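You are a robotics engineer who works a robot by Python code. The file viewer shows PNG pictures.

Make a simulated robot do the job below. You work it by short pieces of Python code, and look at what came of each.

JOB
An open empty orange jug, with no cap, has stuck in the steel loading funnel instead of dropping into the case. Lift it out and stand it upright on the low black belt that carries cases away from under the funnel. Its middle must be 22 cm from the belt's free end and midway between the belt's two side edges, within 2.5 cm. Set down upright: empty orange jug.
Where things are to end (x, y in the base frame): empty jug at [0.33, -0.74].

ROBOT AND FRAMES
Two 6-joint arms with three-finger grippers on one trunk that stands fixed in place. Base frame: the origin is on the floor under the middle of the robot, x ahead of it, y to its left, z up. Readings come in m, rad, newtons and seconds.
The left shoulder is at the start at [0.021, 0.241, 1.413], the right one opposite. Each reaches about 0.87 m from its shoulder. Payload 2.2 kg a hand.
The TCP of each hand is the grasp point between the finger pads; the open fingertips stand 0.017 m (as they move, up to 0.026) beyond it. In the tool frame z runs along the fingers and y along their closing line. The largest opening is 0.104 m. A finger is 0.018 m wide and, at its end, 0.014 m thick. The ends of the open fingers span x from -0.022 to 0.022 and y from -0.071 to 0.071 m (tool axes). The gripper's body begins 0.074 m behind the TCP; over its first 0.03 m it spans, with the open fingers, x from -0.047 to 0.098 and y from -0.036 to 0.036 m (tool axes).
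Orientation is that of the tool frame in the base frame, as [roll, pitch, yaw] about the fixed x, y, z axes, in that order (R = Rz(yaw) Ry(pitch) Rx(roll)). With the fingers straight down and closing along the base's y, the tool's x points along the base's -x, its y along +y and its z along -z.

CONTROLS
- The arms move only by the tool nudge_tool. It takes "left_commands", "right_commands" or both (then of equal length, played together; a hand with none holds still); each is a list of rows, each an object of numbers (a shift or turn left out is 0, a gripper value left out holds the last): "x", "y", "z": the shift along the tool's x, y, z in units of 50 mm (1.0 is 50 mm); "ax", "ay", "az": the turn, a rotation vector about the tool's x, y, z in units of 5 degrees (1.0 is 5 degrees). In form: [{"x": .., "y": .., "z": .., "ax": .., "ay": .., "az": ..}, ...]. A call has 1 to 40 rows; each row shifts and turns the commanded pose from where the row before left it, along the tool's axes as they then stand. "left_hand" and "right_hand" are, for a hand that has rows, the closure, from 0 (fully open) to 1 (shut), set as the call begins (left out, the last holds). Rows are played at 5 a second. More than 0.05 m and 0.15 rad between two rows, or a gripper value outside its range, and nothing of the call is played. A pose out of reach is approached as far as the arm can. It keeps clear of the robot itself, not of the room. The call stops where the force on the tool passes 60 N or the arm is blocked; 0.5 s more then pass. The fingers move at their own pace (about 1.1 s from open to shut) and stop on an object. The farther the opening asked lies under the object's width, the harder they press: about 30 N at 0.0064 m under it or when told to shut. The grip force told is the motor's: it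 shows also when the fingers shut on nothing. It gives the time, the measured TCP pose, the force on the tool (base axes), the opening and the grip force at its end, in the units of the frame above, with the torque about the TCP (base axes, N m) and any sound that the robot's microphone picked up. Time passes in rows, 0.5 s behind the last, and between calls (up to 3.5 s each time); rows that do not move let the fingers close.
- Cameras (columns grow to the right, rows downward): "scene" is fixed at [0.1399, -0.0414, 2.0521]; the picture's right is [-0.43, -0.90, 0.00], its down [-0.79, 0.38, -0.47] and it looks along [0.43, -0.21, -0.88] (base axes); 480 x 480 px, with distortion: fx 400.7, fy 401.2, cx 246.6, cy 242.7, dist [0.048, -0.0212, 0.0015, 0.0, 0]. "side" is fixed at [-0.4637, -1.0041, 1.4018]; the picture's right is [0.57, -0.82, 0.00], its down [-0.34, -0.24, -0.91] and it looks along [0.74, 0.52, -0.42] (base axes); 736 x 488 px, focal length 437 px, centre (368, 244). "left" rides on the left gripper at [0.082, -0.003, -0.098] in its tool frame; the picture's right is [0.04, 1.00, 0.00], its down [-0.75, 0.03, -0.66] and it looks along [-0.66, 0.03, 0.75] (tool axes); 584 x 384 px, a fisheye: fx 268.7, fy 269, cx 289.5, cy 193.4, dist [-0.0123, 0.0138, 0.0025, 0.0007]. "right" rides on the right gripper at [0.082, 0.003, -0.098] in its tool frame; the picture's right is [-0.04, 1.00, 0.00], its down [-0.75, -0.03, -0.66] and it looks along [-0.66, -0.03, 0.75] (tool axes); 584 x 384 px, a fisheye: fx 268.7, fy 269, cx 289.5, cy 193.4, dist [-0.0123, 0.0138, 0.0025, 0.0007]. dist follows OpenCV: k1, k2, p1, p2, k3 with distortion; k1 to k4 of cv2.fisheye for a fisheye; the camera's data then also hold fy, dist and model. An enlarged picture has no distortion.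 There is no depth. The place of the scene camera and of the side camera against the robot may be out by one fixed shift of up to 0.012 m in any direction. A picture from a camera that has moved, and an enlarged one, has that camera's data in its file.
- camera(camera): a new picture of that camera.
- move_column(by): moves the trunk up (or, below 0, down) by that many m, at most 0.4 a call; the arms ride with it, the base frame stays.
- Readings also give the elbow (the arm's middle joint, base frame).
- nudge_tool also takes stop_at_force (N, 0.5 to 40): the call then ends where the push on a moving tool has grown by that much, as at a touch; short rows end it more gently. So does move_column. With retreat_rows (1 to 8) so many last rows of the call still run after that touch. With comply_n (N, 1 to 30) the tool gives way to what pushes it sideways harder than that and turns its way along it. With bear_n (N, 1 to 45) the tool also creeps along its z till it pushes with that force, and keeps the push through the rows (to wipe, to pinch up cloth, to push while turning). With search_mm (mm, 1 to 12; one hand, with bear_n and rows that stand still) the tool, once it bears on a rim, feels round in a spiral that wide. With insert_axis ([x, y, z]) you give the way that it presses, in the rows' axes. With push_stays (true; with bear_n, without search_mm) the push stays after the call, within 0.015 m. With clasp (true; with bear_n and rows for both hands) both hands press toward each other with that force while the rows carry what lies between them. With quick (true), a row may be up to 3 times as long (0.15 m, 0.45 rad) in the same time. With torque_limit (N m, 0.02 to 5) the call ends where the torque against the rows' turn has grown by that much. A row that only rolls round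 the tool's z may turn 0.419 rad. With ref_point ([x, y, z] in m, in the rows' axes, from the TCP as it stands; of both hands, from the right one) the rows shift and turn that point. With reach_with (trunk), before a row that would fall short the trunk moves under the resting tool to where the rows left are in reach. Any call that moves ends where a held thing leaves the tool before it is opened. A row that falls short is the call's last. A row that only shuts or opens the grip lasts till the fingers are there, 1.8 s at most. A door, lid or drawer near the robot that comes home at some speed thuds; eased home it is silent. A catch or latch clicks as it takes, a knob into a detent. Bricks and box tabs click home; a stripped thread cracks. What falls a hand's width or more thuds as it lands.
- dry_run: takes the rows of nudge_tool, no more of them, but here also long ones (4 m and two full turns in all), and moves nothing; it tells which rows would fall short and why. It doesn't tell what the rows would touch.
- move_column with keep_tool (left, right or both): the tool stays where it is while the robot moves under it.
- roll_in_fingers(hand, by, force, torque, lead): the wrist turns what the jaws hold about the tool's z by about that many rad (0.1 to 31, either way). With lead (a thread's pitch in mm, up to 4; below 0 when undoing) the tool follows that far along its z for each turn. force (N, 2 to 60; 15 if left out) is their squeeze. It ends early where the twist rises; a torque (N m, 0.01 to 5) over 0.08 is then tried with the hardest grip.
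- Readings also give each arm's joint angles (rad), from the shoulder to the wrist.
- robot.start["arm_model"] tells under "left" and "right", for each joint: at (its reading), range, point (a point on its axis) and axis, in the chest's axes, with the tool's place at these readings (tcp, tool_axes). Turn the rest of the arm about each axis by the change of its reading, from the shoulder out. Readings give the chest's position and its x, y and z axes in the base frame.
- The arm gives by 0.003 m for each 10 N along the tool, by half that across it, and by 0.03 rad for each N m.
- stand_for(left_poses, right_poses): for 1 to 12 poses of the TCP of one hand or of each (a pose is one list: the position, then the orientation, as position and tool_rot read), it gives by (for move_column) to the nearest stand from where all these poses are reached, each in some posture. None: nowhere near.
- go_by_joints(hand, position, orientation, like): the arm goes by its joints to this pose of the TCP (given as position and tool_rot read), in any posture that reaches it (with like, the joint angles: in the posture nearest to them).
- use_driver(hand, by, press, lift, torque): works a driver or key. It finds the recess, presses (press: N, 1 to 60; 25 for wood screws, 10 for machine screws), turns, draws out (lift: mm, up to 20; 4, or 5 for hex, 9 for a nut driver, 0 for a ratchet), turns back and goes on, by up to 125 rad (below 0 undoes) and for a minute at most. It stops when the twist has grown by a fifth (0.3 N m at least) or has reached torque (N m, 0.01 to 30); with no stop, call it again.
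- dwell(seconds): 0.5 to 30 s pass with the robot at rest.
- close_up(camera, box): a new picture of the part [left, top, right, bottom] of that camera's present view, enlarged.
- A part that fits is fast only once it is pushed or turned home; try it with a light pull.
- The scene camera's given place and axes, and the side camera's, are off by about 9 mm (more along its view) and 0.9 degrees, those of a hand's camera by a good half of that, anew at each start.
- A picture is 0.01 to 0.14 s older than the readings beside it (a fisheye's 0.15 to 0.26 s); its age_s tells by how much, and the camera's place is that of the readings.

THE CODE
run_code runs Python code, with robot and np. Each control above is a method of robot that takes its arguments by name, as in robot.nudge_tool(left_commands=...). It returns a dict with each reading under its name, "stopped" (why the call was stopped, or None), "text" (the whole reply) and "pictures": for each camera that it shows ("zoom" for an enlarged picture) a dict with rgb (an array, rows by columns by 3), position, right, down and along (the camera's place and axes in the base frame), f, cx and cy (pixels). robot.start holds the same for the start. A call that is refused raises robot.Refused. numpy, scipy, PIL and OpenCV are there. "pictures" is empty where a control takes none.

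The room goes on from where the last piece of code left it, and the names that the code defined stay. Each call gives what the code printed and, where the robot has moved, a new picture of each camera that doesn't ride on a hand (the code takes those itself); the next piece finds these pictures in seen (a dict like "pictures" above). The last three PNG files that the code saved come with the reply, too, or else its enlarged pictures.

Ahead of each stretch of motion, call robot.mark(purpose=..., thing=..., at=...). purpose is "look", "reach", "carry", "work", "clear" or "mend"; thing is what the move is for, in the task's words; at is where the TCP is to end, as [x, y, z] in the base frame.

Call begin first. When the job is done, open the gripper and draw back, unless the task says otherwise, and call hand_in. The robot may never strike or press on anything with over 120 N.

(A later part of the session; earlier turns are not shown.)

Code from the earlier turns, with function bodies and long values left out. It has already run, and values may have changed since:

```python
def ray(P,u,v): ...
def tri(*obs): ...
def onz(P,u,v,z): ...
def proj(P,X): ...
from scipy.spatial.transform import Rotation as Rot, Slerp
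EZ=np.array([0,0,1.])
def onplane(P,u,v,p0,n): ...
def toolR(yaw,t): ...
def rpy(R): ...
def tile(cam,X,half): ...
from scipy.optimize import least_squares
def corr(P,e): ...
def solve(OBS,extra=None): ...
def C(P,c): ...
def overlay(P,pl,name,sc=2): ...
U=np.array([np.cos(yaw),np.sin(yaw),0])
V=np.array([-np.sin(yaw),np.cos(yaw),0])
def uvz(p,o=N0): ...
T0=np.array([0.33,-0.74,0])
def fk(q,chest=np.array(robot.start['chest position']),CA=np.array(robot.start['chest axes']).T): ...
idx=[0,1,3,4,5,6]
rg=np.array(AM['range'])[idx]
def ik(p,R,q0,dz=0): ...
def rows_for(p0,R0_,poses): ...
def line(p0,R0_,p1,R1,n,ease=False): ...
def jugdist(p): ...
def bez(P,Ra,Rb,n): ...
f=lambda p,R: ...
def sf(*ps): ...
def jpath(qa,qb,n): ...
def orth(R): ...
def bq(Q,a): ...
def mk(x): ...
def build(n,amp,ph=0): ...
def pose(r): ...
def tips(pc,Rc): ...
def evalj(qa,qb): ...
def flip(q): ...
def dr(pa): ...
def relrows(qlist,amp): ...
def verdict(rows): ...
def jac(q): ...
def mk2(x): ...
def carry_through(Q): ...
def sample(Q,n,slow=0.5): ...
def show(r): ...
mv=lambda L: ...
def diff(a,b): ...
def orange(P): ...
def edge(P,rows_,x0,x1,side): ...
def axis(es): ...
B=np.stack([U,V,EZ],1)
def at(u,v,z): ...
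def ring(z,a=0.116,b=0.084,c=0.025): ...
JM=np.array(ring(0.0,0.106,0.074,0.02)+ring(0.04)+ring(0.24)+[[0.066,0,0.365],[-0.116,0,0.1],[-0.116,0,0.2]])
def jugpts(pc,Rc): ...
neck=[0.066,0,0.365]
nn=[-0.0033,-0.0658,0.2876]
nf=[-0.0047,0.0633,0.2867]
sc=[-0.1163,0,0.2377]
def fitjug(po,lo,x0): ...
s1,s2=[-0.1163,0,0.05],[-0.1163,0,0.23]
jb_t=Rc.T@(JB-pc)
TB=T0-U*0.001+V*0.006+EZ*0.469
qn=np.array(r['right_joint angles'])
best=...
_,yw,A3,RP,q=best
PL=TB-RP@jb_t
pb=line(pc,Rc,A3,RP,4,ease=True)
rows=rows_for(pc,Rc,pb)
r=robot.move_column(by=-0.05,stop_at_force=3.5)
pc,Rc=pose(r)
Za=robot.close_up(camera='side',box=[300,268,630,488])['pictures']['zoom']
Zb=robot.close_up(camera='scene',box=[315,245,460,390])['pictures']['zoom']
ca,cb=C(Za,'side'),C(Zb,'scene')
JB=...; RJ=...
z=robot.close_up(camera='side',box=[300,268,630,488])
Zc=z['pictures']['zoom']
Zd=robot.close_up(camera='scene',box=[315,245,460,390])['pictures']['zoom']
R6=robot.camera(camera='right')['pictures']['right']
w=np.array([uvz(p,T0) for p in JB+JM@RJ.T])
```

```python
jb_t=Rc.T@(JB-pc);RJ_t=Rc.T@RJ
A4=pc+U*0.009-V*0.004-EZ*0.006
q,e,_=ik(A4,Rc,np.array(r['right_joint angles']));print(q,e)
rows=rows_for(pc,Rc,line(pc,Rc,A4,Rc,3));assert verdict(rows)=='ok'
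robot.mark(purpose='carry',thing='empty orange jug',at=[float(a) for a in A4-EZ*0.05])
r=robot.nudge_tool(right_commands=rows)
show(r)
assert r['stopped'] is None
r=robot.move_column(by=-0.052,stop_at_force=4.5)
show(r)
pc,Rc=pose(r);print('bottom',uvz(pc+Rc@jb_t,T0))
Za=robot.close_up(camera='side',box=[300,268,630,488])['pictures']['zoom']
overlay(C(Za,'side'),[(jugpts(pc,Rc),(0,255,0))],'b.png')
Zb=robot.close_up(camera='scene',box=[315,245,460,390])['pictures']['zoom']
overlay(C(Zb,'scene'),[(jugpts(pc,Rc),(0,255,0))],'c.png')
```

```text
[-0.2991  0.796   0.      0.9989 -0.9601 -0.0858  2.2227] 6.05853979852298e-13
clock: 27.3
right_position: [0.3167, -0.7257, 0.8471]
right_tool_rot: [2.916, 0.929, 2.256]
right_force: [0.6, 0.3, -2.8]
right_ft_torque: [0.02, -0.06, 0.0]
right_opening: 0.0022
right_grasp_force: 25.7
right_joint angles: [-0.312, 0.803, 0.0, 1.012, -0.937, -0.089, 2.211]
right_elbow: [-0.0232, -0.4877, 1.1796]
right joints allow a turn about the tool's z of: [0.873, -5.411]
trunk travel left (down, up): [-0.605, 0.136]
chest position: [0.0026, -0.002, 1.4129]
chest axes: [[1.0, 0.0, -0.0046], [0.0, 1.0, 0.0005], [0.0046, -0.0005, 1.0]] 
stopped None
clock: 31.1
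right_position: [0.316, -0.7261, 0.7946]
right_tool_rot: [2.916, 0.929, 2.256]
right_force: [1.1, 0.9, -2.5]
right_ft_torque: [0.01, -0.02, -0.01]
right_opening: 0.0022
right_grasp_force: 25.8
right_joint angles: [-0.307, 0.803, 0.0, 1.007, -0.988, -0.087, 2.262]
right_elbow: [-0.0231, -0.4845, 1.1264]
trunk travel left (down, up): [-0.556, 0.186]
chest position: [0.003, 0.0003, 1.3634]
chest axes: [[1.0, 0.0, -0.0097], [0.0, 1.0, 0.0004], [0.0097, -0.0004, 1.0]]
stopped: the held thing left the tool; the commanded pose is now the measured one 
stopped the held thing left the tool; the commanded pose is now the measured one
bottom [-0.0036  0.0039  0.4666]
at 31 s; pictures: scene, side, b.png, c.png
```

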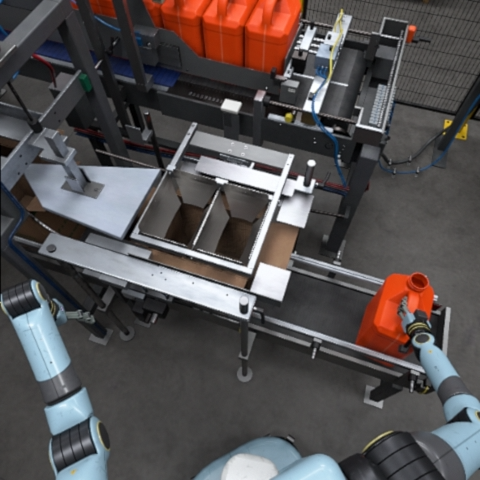

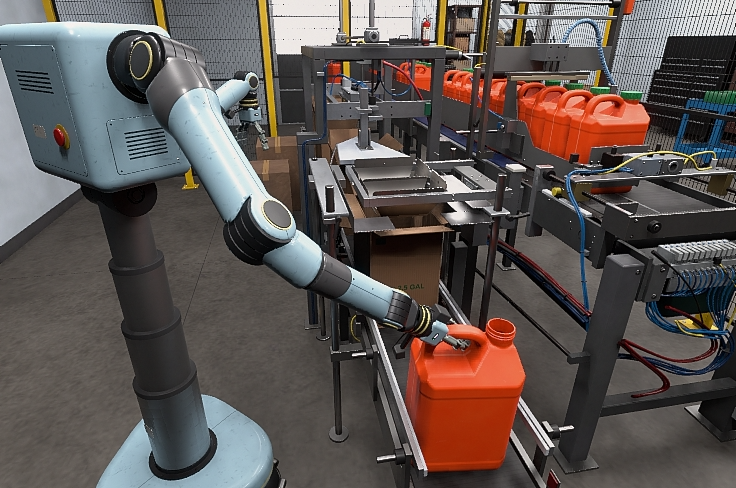

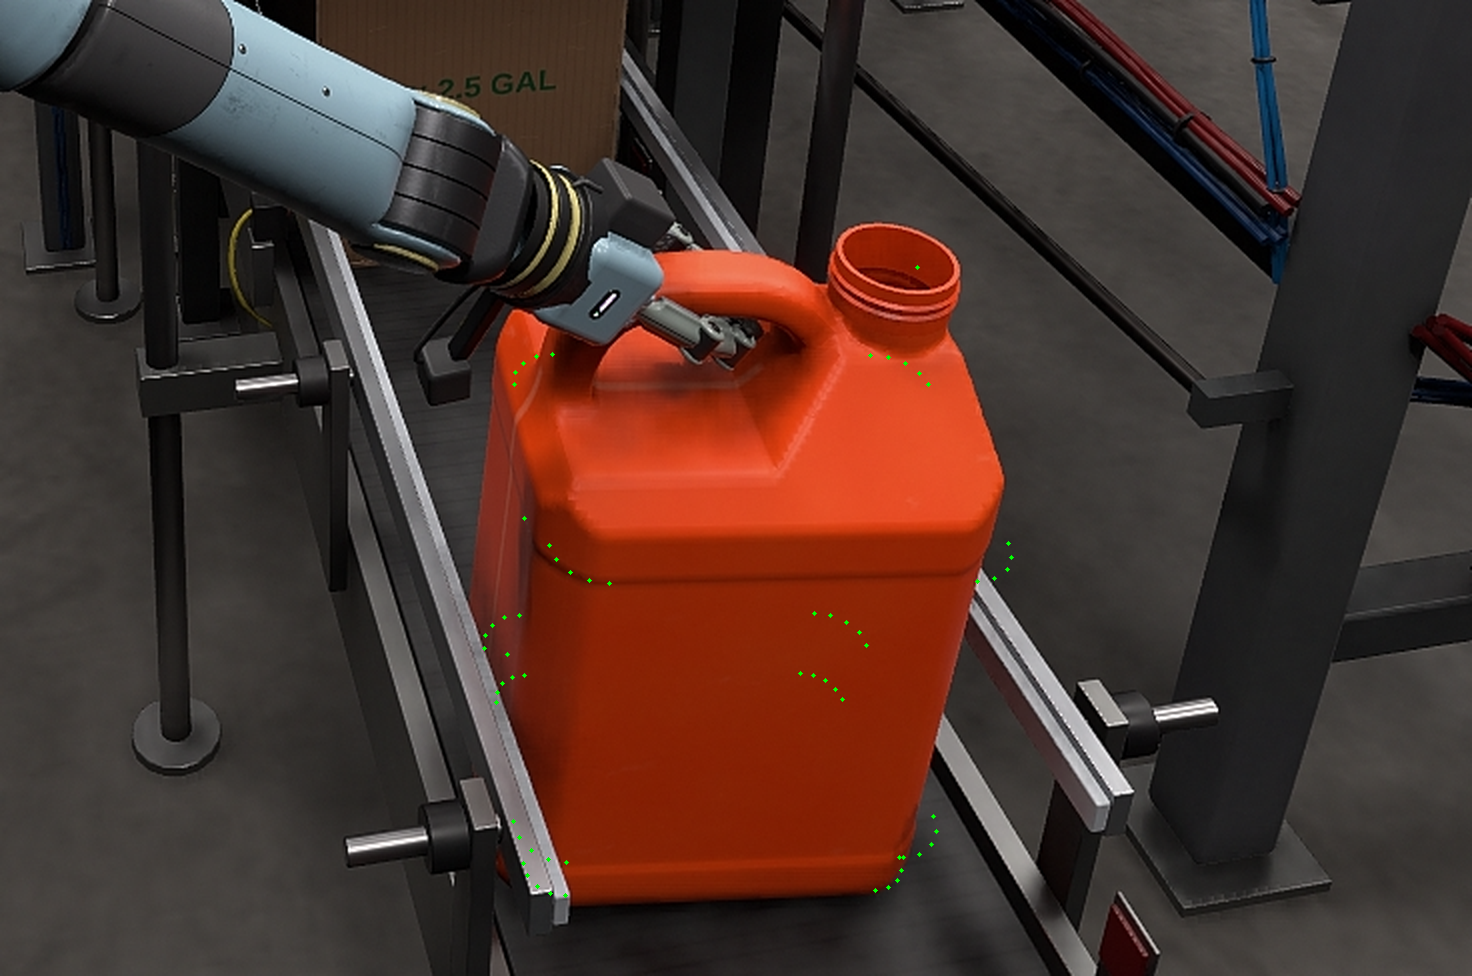

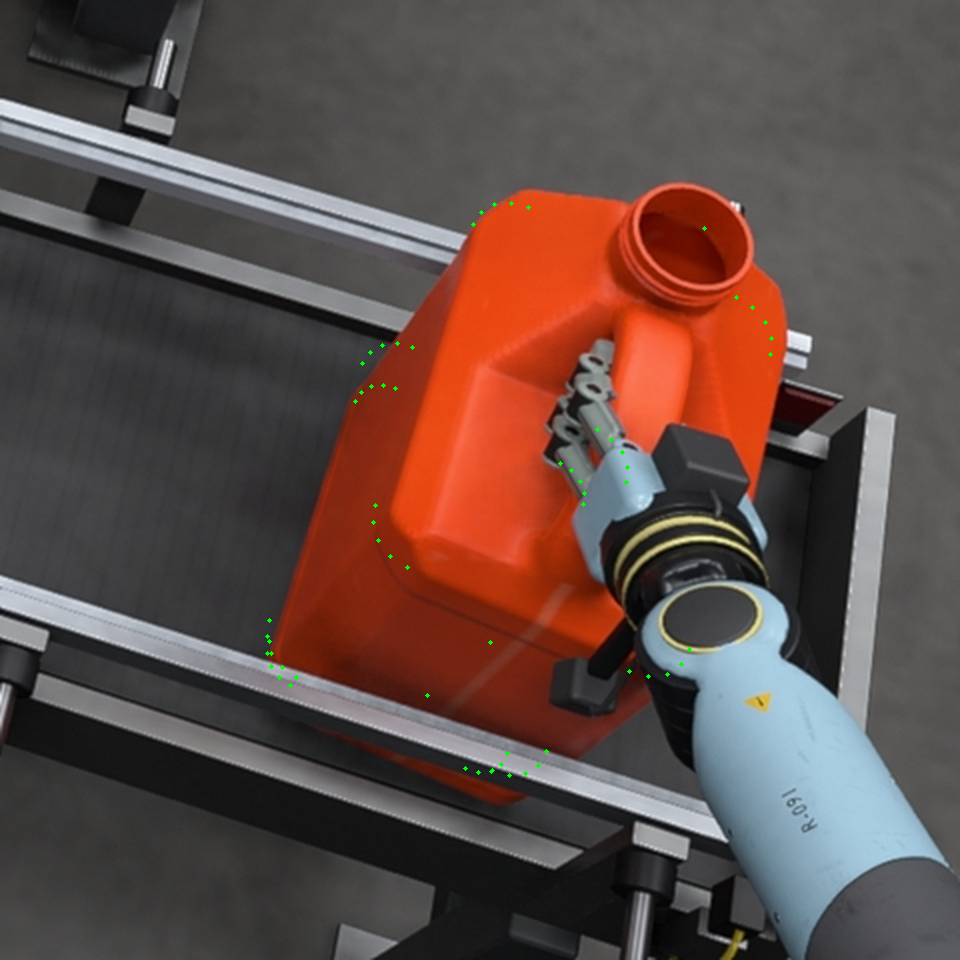

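```python
ca,cb=C(Za,'side'),C(Zb,'scene')
JB,RJ=fitjug([(cb,neck,(692,239)),(ca,neck,(898,260)),(cb,nf,(482,368)),(ca,nn,(776,477)),(cb,sc,(520,641)),(ca,sc,(519,473))],[(cb,s1,s2,(452,706)),(ca,s1,s2,(495,640))],pc+Rc@jb_t)
r=robot.dwell(seconds=0.5);show(r)
Zc=robot.close_up(camera='side',box=[300,268,630,488])['pictures']['zoom']
Zd=robot.close_up(camera='scene',box=[315,245,460,390])['pictures']['zoom']
overlay(C(Zc,'side'),[(JB+JM@RJ.T,(0,255,0))],'b.png');overlay(C(Zd,'scene'),[(JB+JM@RJ.T,(0,255,0))],'c.png')
R7=robot.camera(camera='right')['pictures']['right'];overlay(C(R7,'right'),[],'a.png')
w=np.array([uvz(p,T0) for p in JB+JM@RJ.T]);print(w.min(0),w.max(0))
```

```text
res [-0.5 -0.3 -0.9  1.   0.8  0.5  1.3  0.1  0.  -0.6 -2.  -1.1  0.1 -1.1] bottom [-0.0131 -0.0062  0.4667] rot [-0.3699  2.2657 -6.2935]
clock: 31.8
right_position: [0.3143, -0.7258, 0.7966]
right_tool_rot: [2.916, 0.931, 2.256]
right_force: [0.0, 0.0, -3.6]
right_mean force: [-0.18, -0.2, -3.39]
right_ft_torque: [0.0, -0.03, 0.06]
right_opening: 0.0022
right_grasp_force: 25.4
right_joint angles: [-0.312, 0.805, 0.0, 1.014, -0.983, -0.091, 2.26]
right_elbow: [-0.0261, -0.4875, 1.1296]
trunk travel left (down, up): [-0.556, 0.186]
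chest position: [0.0031, 0.0001, 1.3634]
chest axes: [[1.0, 0.0, -0.0097], [0.0, 1.0, 0.0005], [0.0097, -0.0005, 1.0]] 
stopped None
[-0.1331 -0.0995  0.4621] [0.1182 0.0883 0.8288]
at 32 s; pictures: scene, side, b.png, c.png, a.png
```

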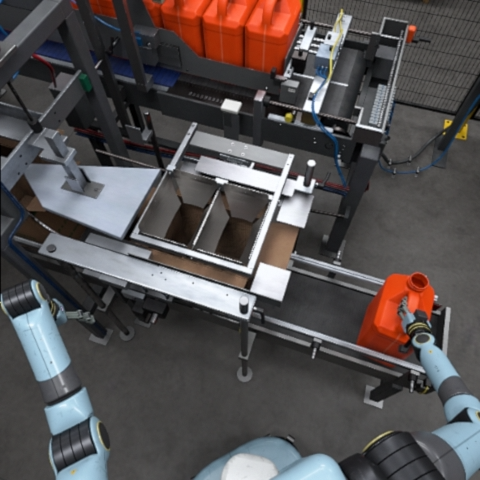

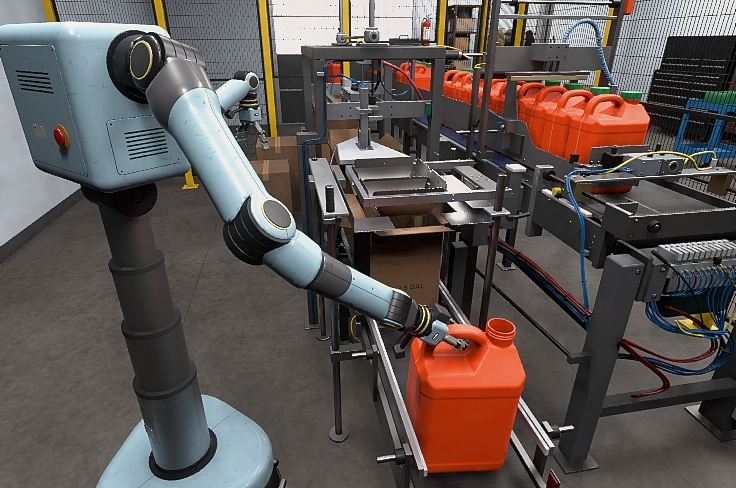

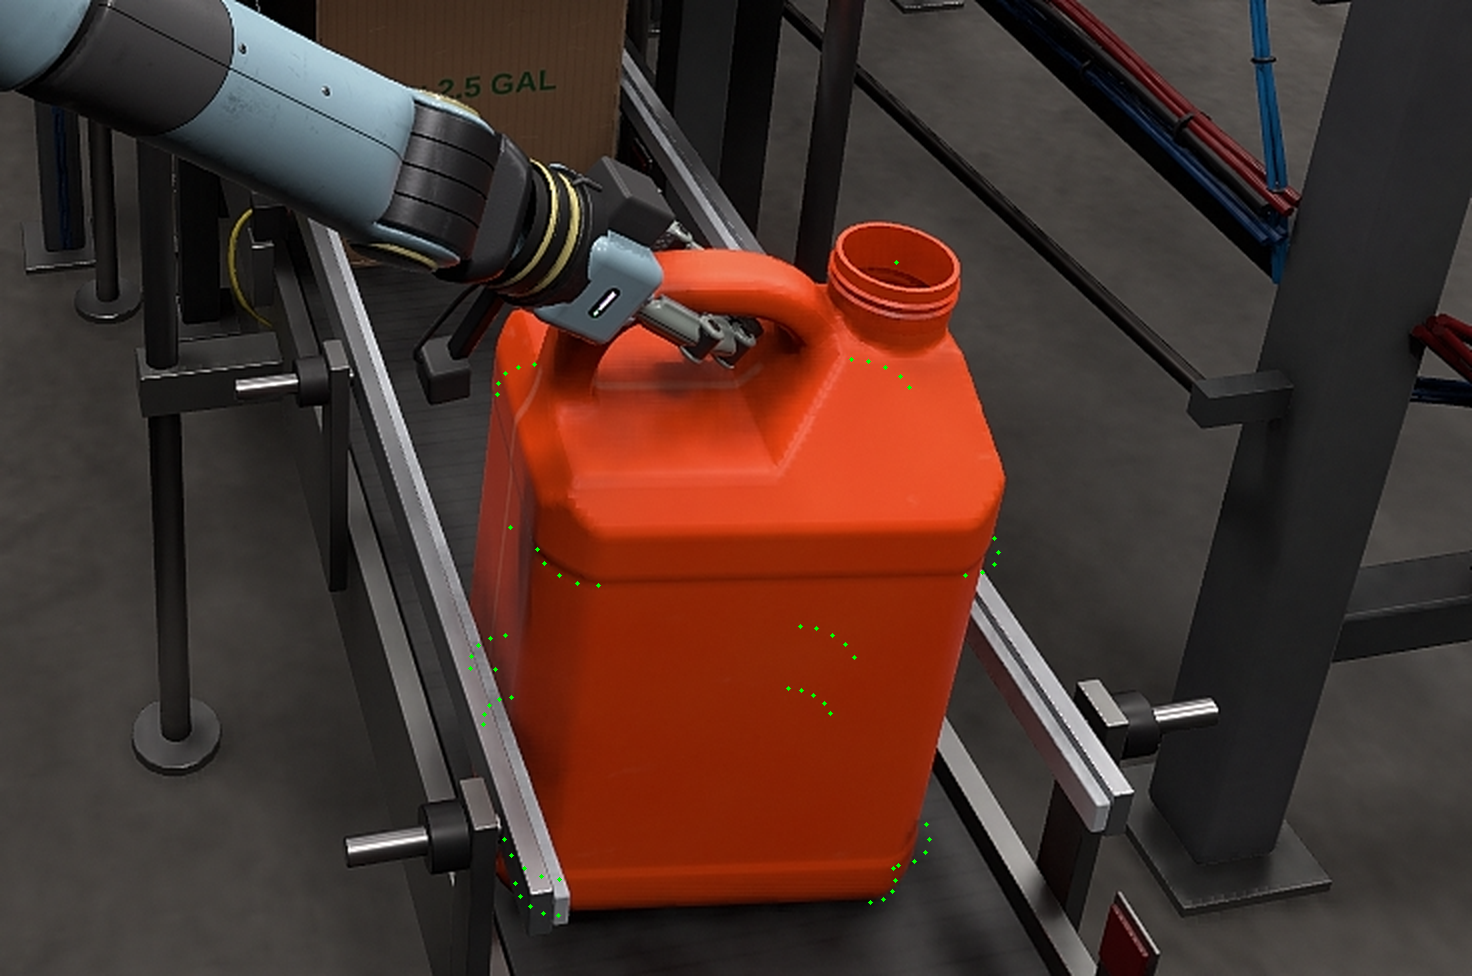

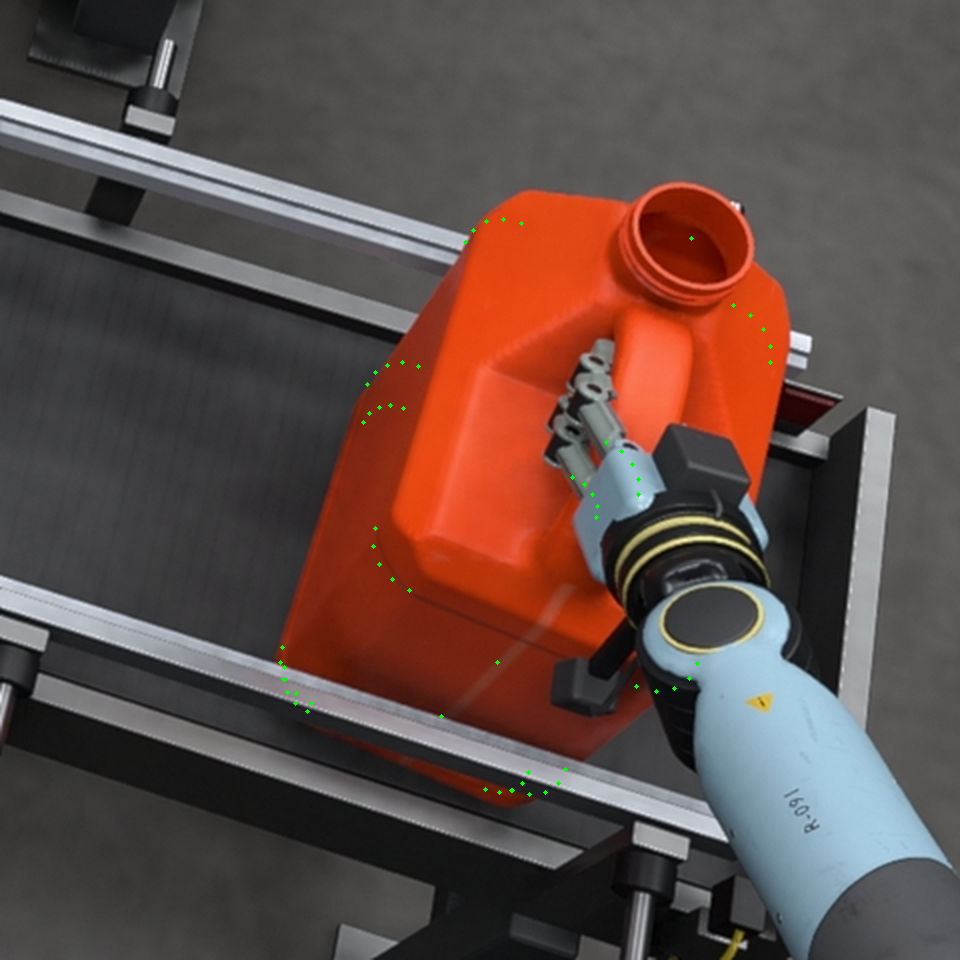

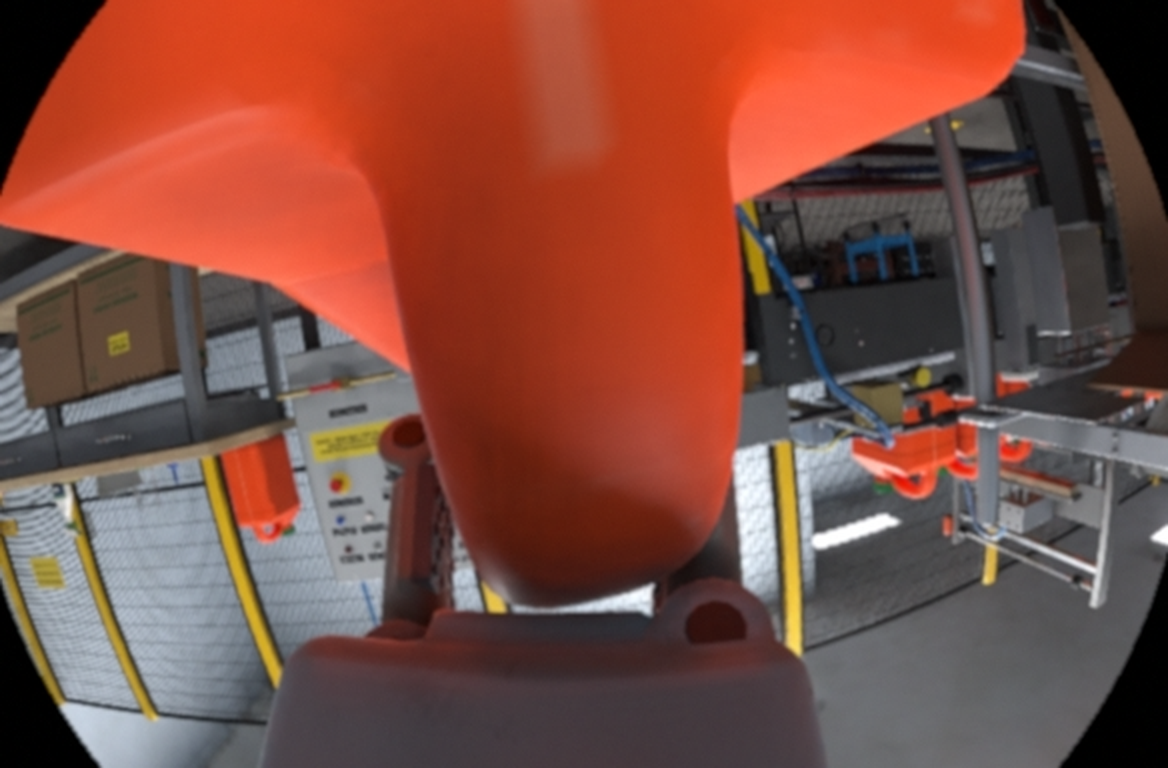

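```python
pc,Rc=pose(r);qn=np.array(r['right_joint angles'])
Rd=lambda a:orth(Rot.from_rotvec(V*np.radians(a)).as_matrix()@Rc)
d=U*0.011+V*0.008
pb=[(pc+d*0.25,Rd(0.3)),(pc+d*0.55,Rd(0.7)),(pc+d*0.82,Rd(1.1)),(pc+d-EZ*0.001,Rd(1.5)),(pc+d-EZ*0.004,Rd(1.8)),(pc+d-EZ*0.007,Rd(2.1)),(pc+d-EZ*0.009,Rd(2.3))]
q=qn
for p,R in pb:q,e,_=ik(p,R,q);print(np.round(q,2),round(e,4))
assert q[6]<2.7
rows=rows_for(pc,Rc,pb)+[{},{}];assert verdict(rows)=='ok'
robot.mark(purpose='carry',thing='empty orange jug',at=[float(a) for a in pb[-1][0]])
r=robot.nudge_tool(right_commands=rows,stop_at_force=7)
show(r)
pc,Rc=pose(r)
Za=robot.close_up(camera='side',box=[300,268,630,488])['pictures']['zoom']
Zb=robot.close_up(camera='scene',box=[315,245,460,390])['pictures']['zoom']
ideal=T0+EZ*0.463+JM@(B@Rot.from_euler('z',np.radians(-6.3)).as_matrix()).T
overlay(C(Za,'side'),[(ideal,(0,255,0))],'b.png');overlay(C(Zb,'scene'),[(ideal,(0,255,0))],'c.png')
```

```text
[-0.13  0.69  0.    0.77 -1.89 -0.06  3.  ] 0.012
[-0.12  0.69  0.    0.76 -1.9  -0.05  3.  ] 0.012
[-0.1   0.69  0.    0.75 -1.9  -0.03  3.  ] 0.012
[-0.09  0.69  0.    0.74 -1.91 -0.02  3.  ] 0.0123
[-0.08  0.68  0.    0.72 -1.91 -0.02  3.  ] 0.0134
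[-0.07  0.68  0.    0.71 -1.92 -0.01  3.  ] 0.0144
[-0.07  0.68  0.    0.7  -1.92 -0.01  3.  ] 0.0151
Traceback (most recent call last):
  File "code47", line 8, in <module>
    assert q[6]<2.7
           ^^^^^^^^
AssertionError
at 32 s; pictures: none, as the robot has not moved
```

```python
def ik2(p,R,q0):
    ch=np.array(r['chest position']);CA=np.array(r['chest axes']).T
    def f_(x):
        q=np.zeros(7);q[idx]=x;a,b,_=fk(q,ch,CA)
        return np.r_[a-p,0.2*Rot.from_matrix(b@R.T).as_rotvec()]
    s=least_squares(f_,np.clip(np.array(q0)[idx],rg[:,0]+1e-4,rg[:,1]-1e-4),bounds=(rg[:,0],rg[:,1]))
    q=np.zeros(7);q[idx]=s.x
    return q,np.linalg.norm(s.fun)
q=qn
for p,R in pb:q,e=ik2(p,R,q);print(np.round(q,2),round(e,4))
assert q[6]<2.7
rows=rows_for(pc,Rc,pb)+[{},{}];assert verdict(rows)=='ok'
robot.mark(purpose='carry',thing='empty orange jug',at=[float(a) for a in pb[-1][0]])
r=robot.nudge_tool(right_commands=rows,stop_at_force=7)
show(r)
pc,Rc=pose(r)
Za=robot.close_up(camera='side',box=[300,268,630,488])['pictures']['zoom']
Zb=robot.close_up(camera='scene',box=[315,245,460,390])['pictures']['zoom']
ideal=T0+EZ*0.463+JM@(B@Rot.from_euler('z',np.radians(-6.3)).as_matrix()).T
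overlay(C(Za,'side'),[(ideal,(0,255,0))],'b.png');overlay(C(Zb,'scene'),[(ideal,(0,255,0))],'c.png')
```

```text
[-0.3   0.8   0.    1.   -0.9  -0.08  2.17] 0.0
[-0.29  0.8   0.    1.   -0.74 -0.08  2.  ] 0.0
[-0.27  0.8   0.    0.99 -0.55 -0.07  1.81] 0.0
[-0.26  0.8   0.    0.98 -0.37 -0.07  1.63] 0.0
[-0.25  0.79  0.    0.96 -0.29 -0.06  1.54] 0.0
[-0.24  0.79  0.    0.95 -0.18 -0.05  1.42] 0.0
[-0.23  0.78  0.    0.93 -0.09 -0.04  1.32] 0.0
clock: 33.3
right_position: [0.327, -0.7274, 0.7964]
right_tool_rot: [2.913, 0.911, 2.261]
right_force: [-0.6, 0.6, -1.3]
right_ft_torque: [0.03, 0.0, -0.03]
right_opening: 0.0022
right_grasp_force: 25.0
right_joint angles: [-0.267, 0.801, 0.0, 0.983, -0.525, -0.059, 1.784]
right_elbow: [-0.0153, -0.4886, 1.1255]
right joints allow a turn about the tool's z of: [1.396, -5.061]
trunk travel left (down, up): [-0.555, 0.186]
chest position: [0.0027, 0.0004, 1.3634]
chest axes: [[1.0, 0.0001, -0.0095], [-0.0001, 1.0, 0.0002], [0.0095, -0.0002, 1.0]]
stopped in row 4 (right hand): the held thing left the tool; the commanded pose is now the measured one 
stopped stopped in row 4 (right hand): the held thing left the tool; the commanded pose is now the measured one
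at 33 s; pictures: scene, side, b.png, c.png
```

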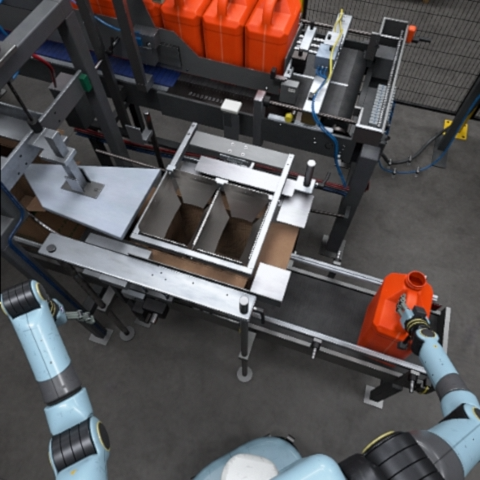

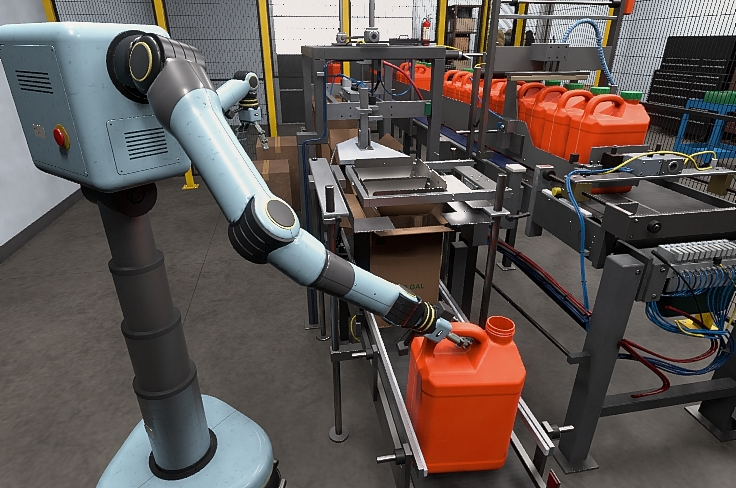

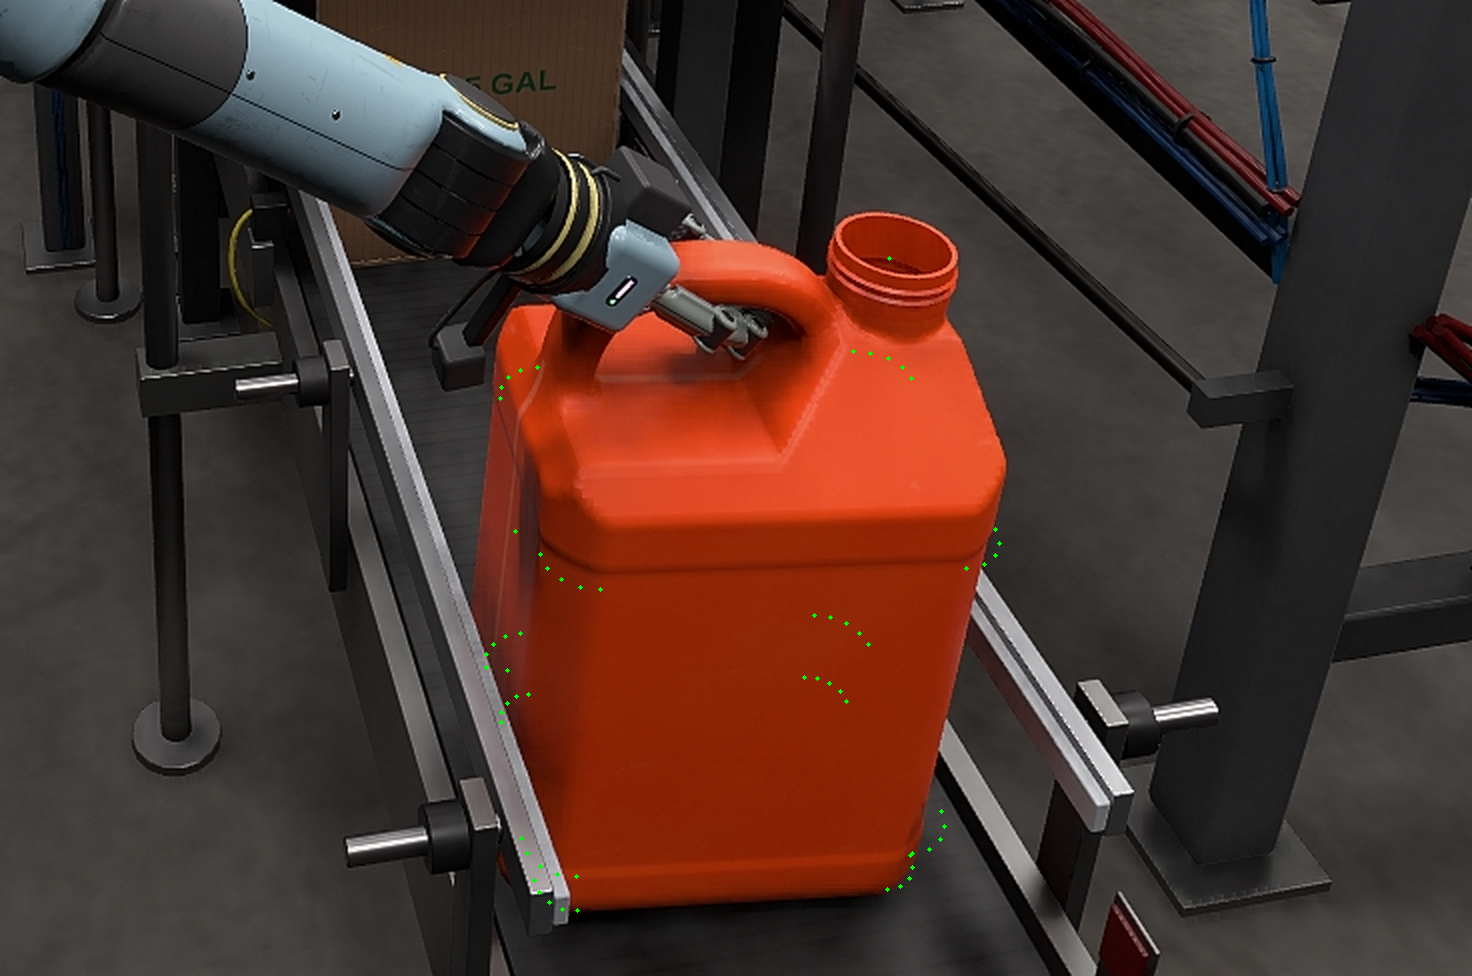

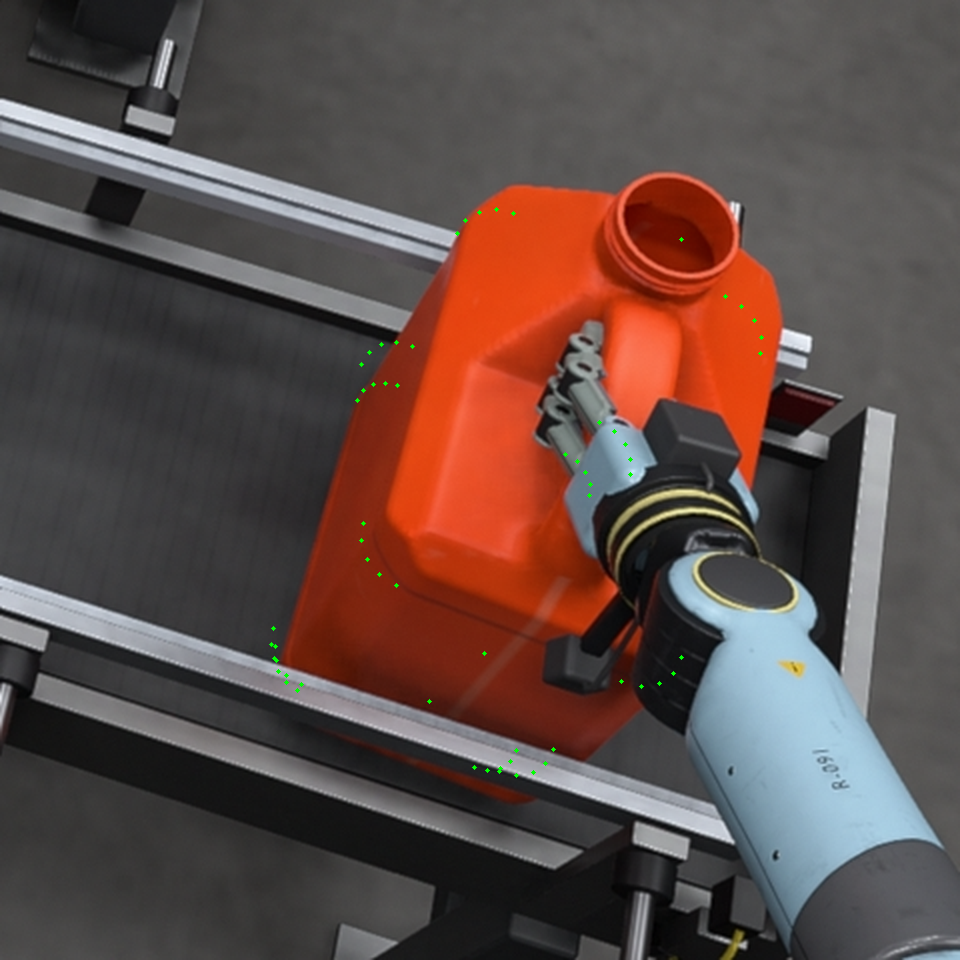

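```python
ca,cb=C(Za,'side'),C(Zb,'scene')
JB,RJ=fitjug([(cb,neck,(678,227)),(ca,neck,(896,247)),(cb,nf,(472,361)),(ca,nn,(783,461)),(cb,sc,(520,635)),(ca,sc,(520,468))],[(cb,s1,s2,(460,705)),(ca,s1,s2,(498,640))],pc+Rc@jb_t)
Zc=robot.close_up(camera='side',box=[380,378,545,488])['pictures']['zoom']
Zd=robot.close_up(camera='scene',box=[340,265,455,380])['pictures']['zoom']
JM2=np.array(ring(0.0,0.104,0.072,0.02)+ring(0.035,0.1155,0.082,0.028)+ring(0.24,0.1155,0.082,0.028)+[neck])
overlay(C(Zc,'side'),[(JB+JM2@RJ.T,(0,255,0))],'b.png');overlay(C(Zd,'scene'),[(JB+JM2@RJ.T,(0,255,0))],'c.png')
w=np.array([uvz(p,T0) for p in JB+JM2@RJ.T]);print(w.min(0),w.max(0),JB)
```

```text
res [-1.1 -0.4 -0.5  0.7  1.5  1.5  0.1  0.6  0.2 -0.6 -0.8 -1.7  0.4 -1.3] bottom [-0.0131 -0.0111  0.4692] rot [-2.3165  2.6987 -5.1918]
[-0.1311 -0.0994  0.462 ] [0.1184 0.0877 0.8305] [ 0.3129 -0.7386  0.4692]
at 33 s; pictures: b.png, c.png
```

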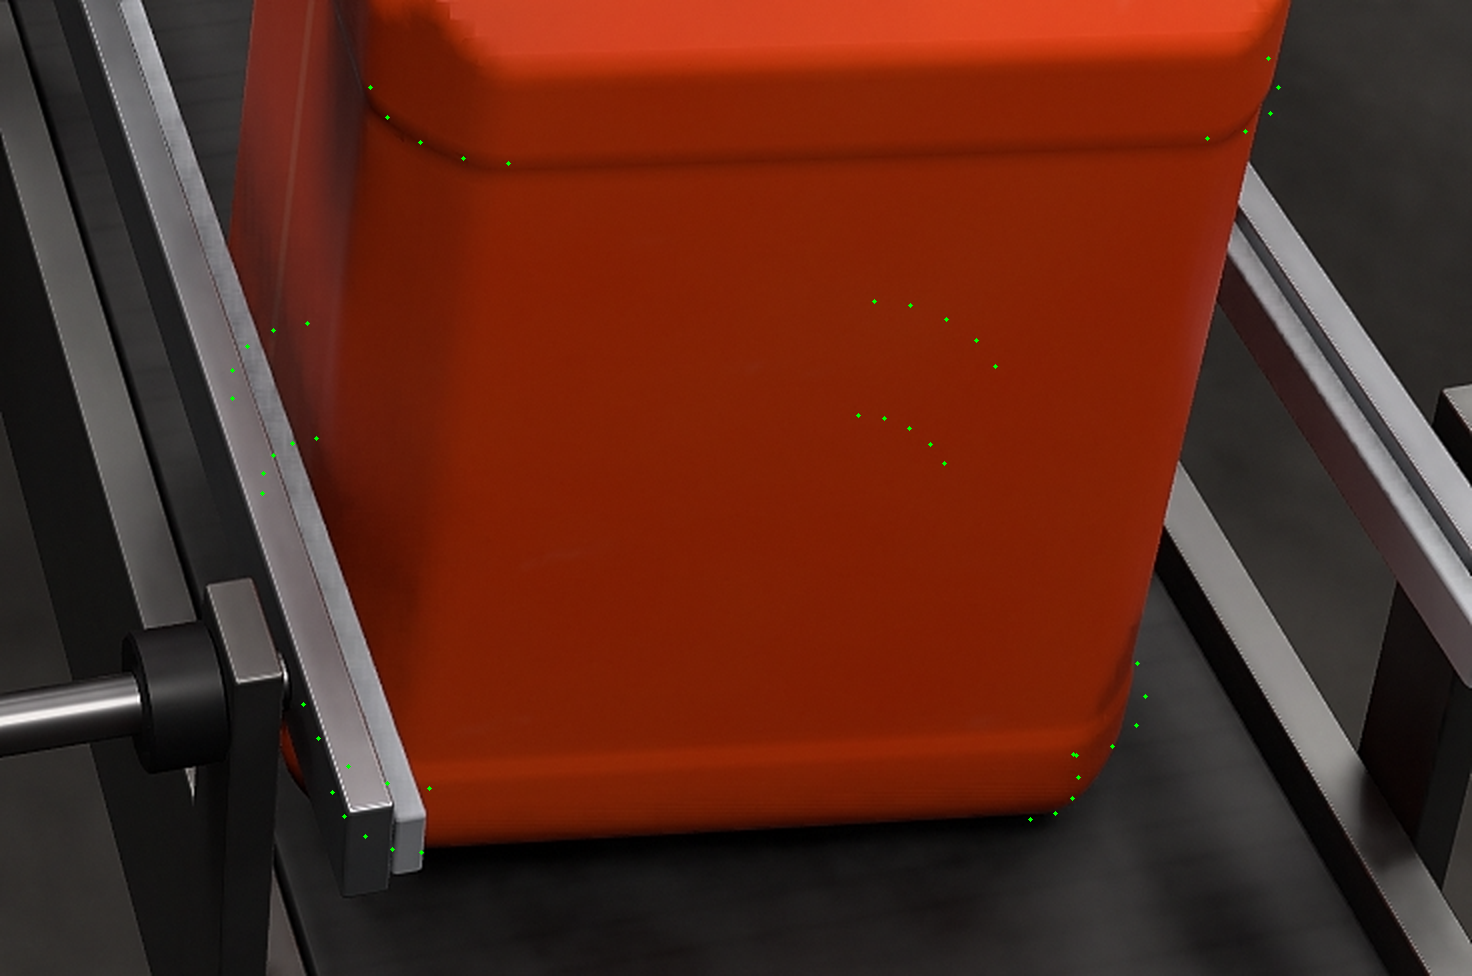

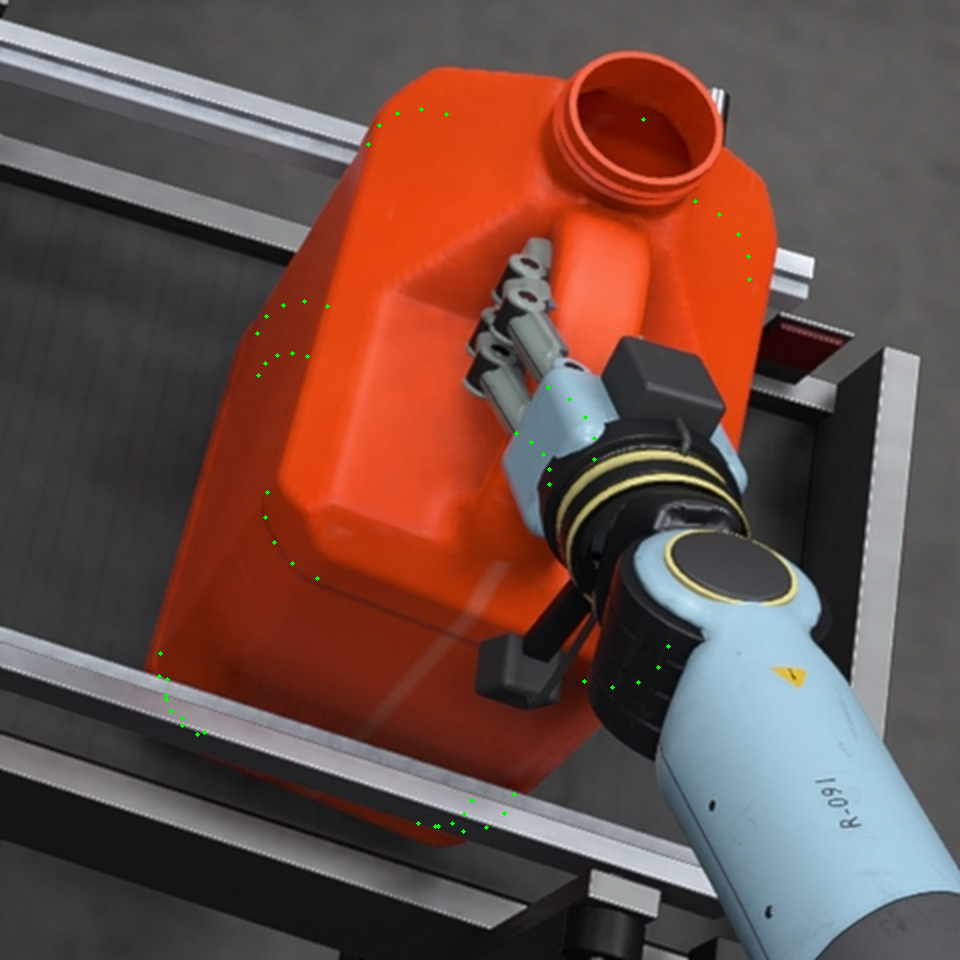

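```python
d=U*0.007+EZ*0.007
rows=rows_for(pc,Rc,line(pc,Rc,pc+d,Rc,5))+[{},{}];assert verdict(rows)=='ok'
robot.mark(purpose='mend',thing='empty orange jug',at=[float(a) for a in pc+d])
r=robot.nudge_tool(right_commands=rows)
show(r)
pc,Rc=pose(r)
Za=robot.close_up(camera='side',box=[300,268,630,488])['pictures']['zoom']
Zb=robot.close_up(camera='scene',box=[315,245,460,390])['pictures']['zoom']
ideal=T0+EZ*0.474+JM2@(B@Rot.from_rotvec(np.radians([0,2.3,-5.5])).as_matrix()).T
overlay(C(Za,'side'),[(ideal,(0,255,0))],'b.png');overlay(C(Zb,'scene'),[(ideal,(0,255,0))],'c.png')
```

```text
clock: 34.8
right_position: [0.3321, -0.7336, 0.8028]
right_tool_rot: [2.911, 0.913, 2.258]
right_force: [0.0, 0.2, -2.2]
right_mean force: [0.32, -0.16, -3.13]
right_ft_torque: [0.04, -0.02, -0.03]
right_opening: 0.0022
right_grasp_force: 25.3
right_joint angles: [-0.257, 0.815, 0.0, 0.981, -0.318, -0.059, 1.583]
right_elbow: [-0.0067, -0.4903, 1.1273]
right joints allow a turn about the tool's z of: [1.571, -4.887]
trunk travel left (down, up): [-0.555, 0.186]
chest position: [0.003, 0.0001, 1.3634]
chest axes: [[1.0, 0.0, -0.0097], [0.0, 1.0, 0.0005], [0.0097, -0.0005, 1.0]] 
stopped None
at 35 s; pictures: scene, side, b.png, c.png
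```

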